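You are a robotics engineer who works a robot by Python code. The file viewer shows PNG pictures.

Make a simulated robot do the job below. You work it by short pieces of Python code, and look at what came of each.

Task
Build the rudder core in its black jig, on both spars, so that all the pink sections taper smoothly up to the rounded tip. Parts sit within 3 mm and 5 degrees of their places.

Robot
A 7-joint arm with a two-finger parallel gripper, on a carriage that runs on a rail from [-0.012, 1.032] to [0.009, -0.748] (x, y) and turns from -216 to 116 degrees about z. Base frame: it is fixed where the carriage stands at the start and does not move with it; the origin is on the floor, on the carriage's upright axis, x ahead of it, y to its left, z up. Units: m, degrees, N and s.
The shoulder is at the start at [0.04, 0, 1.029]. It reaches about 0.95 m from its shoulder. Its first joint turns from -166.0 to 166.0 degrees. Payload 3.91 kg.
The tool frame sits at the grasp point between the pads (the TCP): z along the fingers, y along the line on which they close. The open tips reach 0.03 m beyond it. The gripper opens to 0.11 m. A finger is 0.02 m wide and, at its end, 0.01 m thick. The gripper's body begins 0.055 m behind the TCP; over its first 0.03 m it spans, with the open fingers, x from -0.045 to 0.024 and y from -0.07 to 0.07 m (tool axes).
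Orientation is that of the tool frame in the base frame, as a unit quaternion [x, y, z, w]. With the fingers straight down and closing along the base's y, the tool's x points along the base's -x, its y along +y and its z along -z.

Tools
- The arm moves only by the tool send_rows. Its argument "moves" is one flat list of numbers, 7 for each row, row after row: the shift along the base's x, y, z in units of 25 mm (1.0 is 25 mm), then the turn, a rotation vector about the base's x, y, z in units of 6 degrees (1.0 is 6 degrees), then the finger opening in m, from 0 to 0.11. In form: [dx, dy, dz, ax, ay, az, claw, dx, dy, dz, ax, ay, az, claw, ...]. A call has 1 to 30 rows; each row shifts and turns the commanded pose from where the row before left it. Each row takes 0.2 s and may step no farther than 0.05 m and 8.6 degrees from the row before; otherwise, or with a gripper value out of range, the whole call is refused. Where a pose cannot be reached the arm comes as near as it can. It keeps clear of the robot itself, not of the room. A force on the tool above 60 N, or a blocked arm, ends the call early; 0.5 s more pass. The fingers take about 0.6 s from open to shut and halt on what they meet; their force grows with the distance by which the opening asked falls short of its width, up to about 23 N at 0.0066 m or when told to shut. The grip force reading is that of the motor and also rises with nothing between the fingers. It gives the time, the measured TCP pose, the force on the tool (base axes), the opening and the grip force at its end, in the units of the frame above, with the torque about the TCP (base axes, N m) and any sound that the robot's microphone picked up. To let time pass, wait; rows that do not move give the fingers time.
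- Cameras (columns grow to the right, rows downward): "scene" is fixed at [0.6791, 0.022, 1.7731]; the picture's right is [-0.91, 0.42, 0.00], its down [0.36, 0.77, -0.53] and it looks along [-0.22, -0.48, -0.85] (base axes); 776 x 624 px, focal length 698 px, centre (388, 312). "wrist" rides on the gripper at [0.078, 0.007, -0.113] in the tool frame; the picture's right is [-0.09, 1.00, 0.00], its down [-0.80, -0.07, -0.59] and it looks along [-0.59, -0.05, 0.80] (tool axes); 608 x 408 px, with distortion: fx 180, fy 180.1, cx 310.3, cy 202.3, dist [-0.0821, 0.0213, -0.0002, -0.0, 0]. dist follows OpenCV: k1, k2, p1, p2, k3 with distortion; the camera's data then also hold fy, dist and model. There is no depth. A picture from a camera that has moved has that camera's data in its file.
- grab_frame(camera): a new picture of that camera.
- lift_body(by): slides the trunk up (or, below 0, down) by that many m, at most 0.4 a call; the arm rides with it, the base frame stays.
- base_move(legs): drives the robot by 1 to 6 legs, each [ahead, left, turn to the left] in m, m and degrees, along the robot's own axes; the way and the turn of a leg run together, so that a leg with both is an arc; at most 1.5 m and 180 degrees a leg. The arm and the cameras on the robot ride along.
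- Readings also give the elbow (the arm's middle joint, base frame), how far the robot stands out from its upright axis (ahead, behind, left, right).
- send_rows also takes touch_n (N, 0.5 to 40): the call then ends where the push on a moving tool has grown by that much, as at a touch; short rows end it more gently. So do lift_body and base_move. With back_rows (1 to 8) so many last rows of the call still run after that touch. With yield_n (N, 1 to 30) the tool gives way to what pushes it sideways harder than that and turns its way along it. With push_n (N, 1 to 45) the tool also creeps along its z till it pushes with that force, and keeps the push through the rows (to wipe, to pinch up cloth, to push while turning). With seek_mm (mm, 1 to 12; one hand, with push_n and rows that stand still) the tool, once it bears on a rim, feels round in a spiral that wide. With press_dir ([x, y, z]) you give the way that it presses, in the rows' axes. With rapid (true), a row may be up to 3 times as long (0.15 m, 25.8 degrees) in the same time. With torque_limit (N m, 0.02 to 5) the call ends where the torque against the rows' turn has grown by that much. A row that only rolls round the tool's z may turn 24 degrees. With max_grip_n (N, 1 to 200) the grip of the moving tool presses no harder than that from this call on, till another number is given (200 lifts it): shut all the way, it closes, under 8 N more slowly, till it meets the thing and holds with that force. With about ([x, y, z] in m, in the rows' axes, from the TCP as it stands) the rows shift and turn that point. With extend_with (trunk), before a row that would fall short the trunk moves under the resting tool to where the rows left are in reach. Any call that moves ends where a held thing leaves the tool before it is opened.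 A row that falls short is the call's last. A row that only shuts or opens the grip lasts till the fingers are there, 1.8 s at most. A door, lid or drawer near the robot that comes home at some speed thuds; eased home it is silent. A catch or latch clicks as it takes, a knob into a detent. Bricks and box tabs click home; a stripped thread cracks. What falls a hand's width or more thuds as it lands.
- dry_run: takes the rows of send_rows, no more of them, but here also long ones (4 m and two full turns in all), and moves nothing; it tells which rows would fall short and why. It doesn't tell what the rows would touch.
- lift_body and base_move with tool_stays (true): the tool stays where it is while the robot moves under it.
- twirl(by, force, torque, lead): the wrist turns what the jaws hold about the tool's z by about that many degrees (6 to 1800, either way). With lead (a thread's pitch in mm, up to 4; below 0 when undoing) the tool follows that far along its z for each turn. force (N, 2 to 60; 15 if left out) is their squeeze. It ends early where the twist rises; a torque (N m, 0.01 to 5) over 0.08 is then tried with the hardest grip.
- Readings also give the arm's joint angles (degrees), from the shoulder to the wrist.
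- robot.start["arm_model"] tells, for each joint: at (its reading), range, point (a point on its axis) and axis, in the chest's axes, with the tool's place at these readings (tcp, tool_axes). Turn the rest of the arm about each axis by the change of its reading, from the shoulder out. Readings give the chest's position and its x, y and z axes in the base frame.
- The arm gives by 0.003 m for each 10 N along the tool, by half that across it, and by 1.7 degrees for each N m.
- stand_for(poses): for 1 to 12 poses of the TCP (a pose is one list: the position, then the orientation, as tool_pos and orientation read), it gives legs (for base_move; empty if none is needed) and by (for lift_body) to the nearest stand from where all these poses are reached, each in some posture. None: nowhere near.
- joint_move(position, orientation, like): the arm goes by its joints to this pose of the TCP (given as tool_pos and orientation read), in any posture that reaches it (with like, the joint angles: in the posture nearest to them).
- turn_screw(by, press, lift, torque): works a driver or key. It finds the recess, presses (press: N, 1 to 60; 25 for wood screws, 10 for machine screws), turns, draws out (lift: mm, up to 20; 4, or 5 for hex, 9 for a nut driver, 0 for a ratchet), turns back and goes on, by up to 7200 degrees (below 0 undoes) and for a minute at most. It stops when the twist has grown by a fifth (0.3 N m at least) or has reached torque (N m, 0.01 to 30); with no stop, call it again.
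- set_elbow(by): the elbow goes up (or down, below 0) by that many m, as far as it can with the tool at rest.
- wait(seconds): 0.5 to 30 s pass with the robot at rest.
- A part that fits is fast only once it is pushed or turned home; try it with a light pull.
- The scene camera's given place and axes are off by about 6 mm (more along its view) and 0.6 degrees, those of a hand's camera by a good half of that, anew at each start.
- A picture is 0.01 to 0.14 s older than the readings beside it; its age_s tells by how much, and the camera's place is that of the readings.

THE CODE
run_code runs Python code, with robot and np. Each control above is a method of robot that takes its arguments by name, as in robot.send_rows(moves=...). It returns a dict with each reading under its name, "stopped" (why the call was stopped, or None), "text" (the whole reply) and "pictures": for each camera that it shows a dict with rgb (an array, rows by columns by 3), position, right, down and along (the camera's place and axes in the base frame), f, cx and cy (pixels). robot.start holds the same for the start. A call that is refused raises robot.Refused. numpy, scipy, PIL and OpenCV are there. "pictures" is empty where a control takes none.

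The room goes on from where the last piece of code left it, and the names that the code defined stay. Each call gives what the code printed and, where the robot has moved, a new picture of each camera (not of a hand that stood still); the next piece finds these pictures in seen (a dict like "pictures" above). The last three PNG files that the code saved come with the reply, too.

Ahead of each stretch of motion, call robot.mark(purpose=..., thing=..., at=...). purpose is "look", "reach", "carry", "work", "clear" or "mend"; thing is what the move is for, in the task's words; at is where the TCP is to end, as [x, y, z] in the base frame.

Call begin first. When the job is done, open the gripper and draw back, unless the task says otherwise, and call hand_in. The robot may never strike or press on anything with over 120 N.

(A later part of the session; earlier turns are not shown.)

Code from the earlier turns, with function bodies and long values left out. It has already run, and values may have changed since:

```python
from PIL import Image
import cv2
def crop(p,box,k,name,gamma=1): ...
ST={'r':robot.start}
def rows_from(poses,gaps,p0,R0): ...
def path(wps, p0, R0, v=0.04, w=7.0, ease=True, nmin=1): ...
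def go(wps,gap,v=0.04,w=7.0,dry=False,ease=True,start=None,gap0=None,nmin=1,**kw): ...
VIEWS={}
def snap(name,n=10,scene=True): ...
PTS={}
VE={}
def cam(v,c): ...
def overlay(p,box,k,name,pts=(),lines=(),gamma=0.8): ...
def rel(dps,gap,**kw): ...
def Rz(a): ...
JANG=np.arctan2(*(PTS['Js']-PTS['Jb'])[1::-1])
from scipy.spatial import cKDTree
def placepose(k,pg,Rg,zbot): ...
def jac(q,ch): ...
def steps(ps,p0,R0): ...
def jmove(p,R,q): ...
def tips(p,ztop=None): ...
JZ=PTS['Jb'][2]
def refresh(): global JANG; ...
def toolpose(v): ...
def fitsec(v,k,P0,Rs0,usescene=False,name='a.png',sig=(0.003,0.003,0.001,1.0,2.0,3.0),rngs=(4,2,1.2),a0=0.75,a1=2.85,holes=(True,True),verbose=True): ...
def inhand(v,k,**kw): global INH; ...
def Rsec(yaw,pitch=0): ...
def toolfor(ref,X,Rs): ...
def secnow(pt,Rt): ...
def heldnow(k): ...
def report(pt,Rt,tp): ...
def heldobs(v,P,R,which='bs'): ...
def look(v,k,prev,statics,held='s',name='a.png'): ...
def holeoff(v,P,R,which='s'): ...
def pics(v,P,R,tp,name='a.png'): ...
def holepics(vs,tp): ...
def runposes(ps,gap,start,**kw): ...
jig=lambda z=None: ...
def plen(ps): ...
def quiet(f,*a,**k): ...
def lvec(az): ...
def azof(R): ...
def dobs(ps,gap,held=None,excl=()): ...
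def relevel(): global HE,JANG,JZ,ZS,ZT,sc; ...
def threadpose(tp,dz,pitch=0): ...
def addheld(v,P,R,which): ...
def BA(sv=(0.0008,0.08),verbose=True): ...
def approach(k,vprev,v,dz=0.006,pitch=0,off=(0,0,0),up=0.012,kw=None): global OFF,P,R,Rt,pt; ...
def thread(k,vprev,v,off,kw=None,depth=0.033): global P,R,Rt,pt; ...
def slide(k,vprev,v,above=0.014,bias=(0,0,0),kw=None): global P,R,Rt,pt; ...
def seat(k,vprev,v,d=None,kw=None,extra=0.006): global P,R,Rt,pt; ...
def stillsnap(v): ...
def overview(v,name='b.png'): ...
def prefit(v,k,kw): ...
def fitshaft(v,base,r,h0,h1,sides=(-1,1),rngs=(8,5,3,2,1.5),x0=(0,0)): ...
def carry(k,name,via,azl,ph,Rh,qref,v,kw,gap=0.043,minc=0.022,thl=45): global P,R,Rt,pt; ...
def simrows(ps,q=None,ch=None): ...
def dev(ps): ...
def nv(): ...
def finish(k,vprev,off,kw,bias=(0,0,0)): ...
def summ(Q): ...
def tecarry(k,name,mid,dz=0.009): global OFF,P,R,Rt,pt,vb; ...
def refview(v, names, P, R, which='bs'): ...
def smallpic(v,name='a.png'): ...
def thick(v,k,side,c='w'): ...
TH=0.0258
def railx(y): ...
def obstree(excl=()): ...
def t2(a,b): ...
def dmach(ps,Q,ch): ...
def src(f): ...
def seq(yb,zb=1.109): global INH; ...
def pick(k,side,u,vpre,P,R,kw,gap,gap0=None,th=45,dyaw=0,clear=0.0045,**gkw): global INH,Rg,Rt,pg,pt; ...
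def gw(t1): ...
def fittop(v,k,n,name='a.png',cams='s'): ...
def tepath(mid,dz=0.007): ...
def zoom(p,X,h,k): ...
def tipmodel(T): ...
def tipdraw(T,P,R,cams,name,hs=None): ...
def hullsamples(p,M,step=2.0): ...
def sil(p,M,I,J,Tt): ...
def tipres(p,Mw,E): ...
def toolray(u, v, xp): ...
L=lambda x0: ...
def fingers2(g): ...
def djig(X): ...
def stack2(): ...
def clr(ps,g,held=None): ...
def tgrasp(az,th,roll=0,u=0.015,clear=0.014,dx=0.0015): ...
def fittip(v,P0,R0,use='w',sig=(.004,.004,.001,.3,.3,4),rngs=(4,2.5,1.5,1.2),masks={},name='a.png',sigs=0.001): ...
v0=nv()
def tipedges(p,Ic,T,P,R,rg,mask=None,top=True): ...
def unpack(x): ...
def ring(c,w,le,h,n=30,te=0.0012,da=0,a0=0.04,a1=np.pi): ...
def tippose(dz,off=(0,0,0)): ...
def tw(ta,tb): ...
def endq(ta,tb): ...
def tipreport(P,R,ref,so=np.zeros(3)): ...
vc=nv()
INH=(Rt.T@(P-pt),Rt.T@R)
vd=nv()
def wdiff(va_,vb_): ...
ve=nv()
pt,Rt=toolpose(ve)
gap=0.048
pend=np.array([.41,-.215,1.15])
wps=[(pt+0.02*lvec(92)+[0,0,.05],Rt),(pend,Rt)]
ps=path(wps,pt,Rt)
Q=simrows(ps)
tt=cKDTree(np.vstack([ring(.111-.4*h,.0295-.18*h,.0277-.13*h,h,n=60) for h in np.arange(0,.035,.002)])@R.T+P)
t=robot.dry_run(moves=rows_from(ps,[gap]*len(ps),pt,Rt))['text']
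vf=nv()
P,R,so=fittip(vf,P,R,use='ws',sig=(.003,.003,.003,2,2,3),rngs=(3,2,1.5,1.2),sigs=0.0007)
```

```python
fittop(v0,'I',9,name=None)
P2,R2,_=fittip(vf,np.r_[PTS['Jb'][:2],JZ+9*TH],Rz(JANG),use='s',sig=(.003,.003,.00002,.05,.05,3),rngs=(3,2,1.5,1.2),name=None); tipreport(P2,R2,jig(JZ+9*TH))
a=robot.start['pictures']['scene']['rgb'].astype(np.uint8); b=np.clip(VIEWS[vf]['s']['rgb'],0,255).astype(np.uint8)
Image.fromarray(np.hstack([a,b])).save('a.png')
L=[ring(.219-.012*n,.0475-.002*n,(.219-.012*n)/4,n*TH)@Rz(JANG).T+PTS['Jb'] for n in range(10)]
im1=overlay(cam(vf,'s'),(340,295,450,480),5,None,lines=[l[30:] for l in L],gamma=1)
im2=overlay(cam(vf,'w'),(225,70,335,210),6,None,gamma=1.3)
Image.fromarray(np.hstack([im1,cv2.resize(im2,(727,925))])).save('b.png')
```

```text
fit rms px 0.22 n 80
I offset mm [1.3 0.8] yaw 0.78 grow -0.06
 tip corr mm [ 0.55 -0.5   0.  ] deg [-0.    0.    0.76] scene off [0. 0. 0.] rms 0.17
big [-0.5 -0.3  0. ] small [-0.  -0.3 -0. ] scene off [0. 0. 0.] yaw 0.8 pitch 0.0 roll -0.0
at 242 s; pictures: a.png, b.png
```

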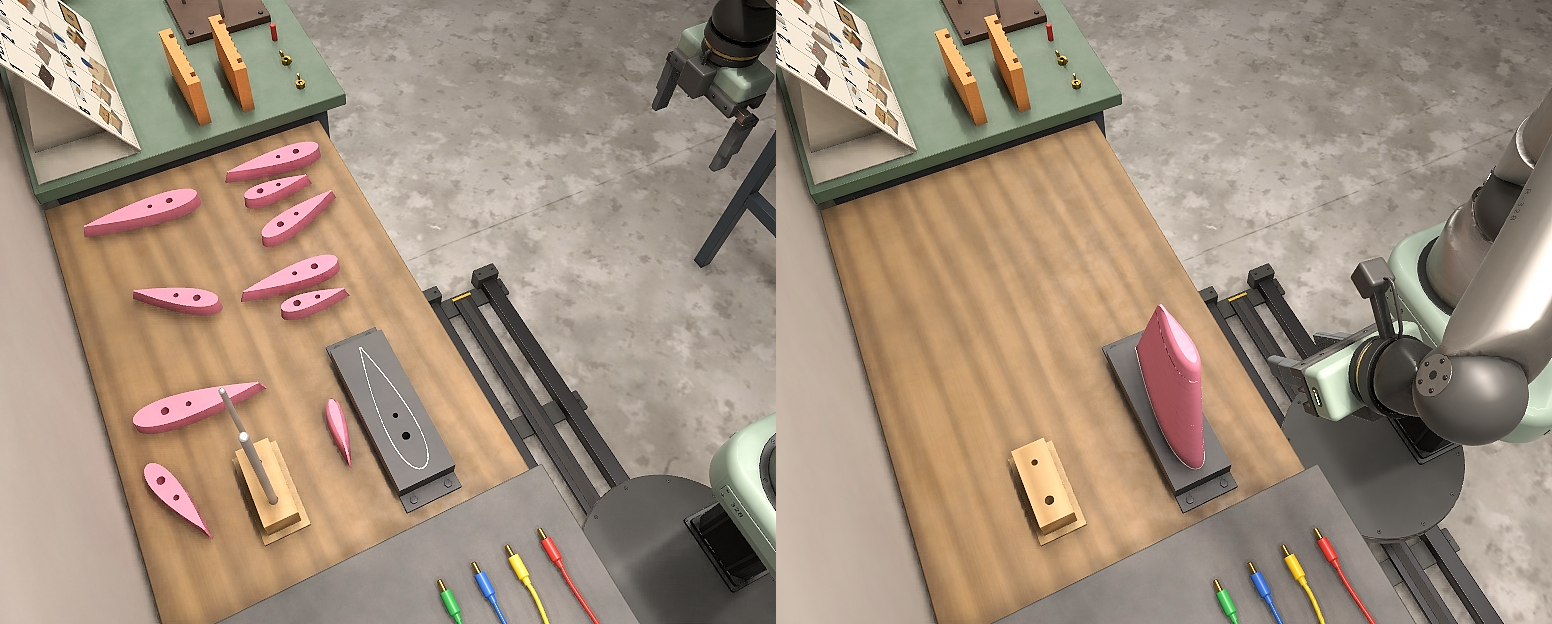

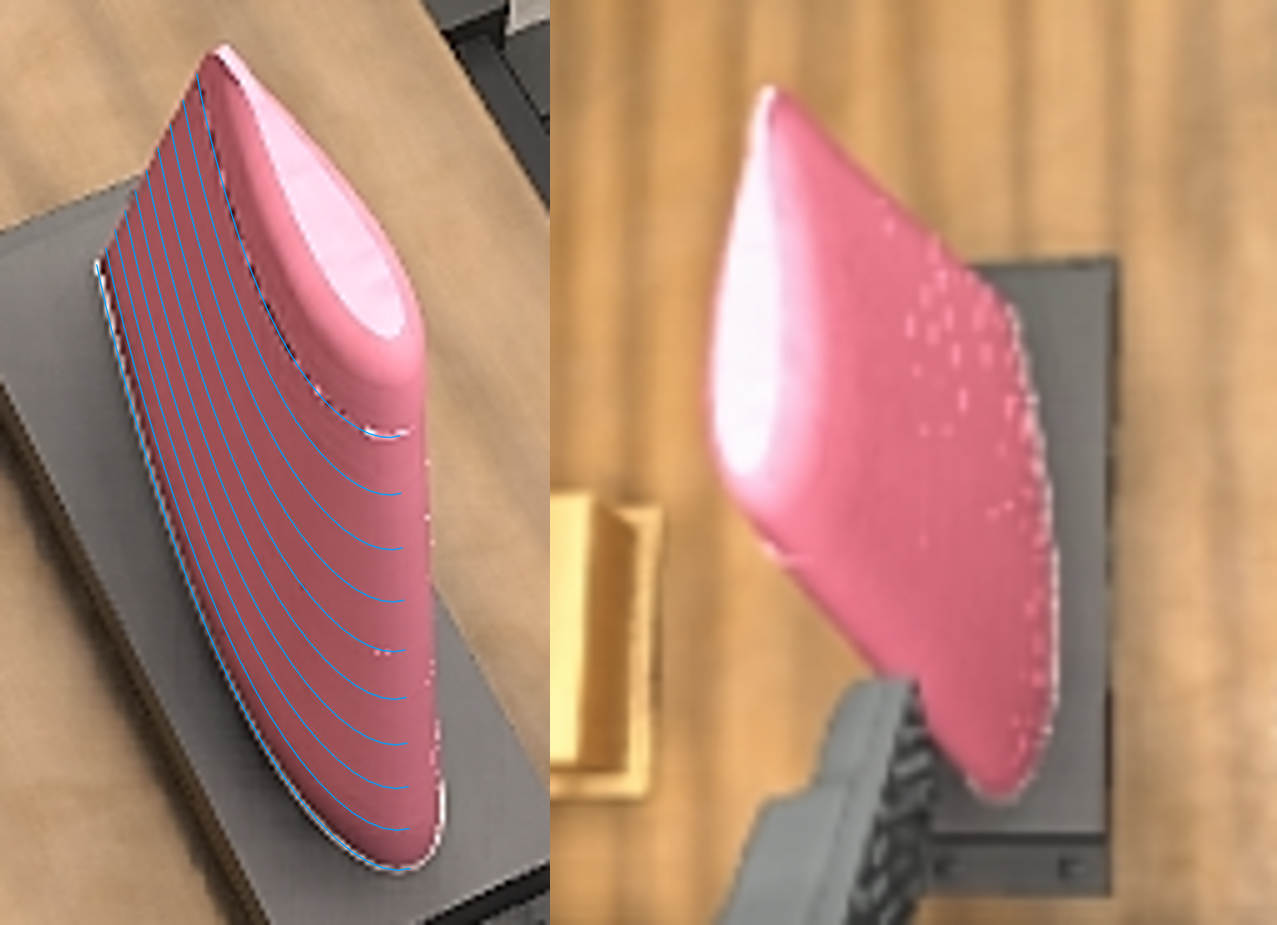

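Request:
hand_in()

```text
Handed in.
```

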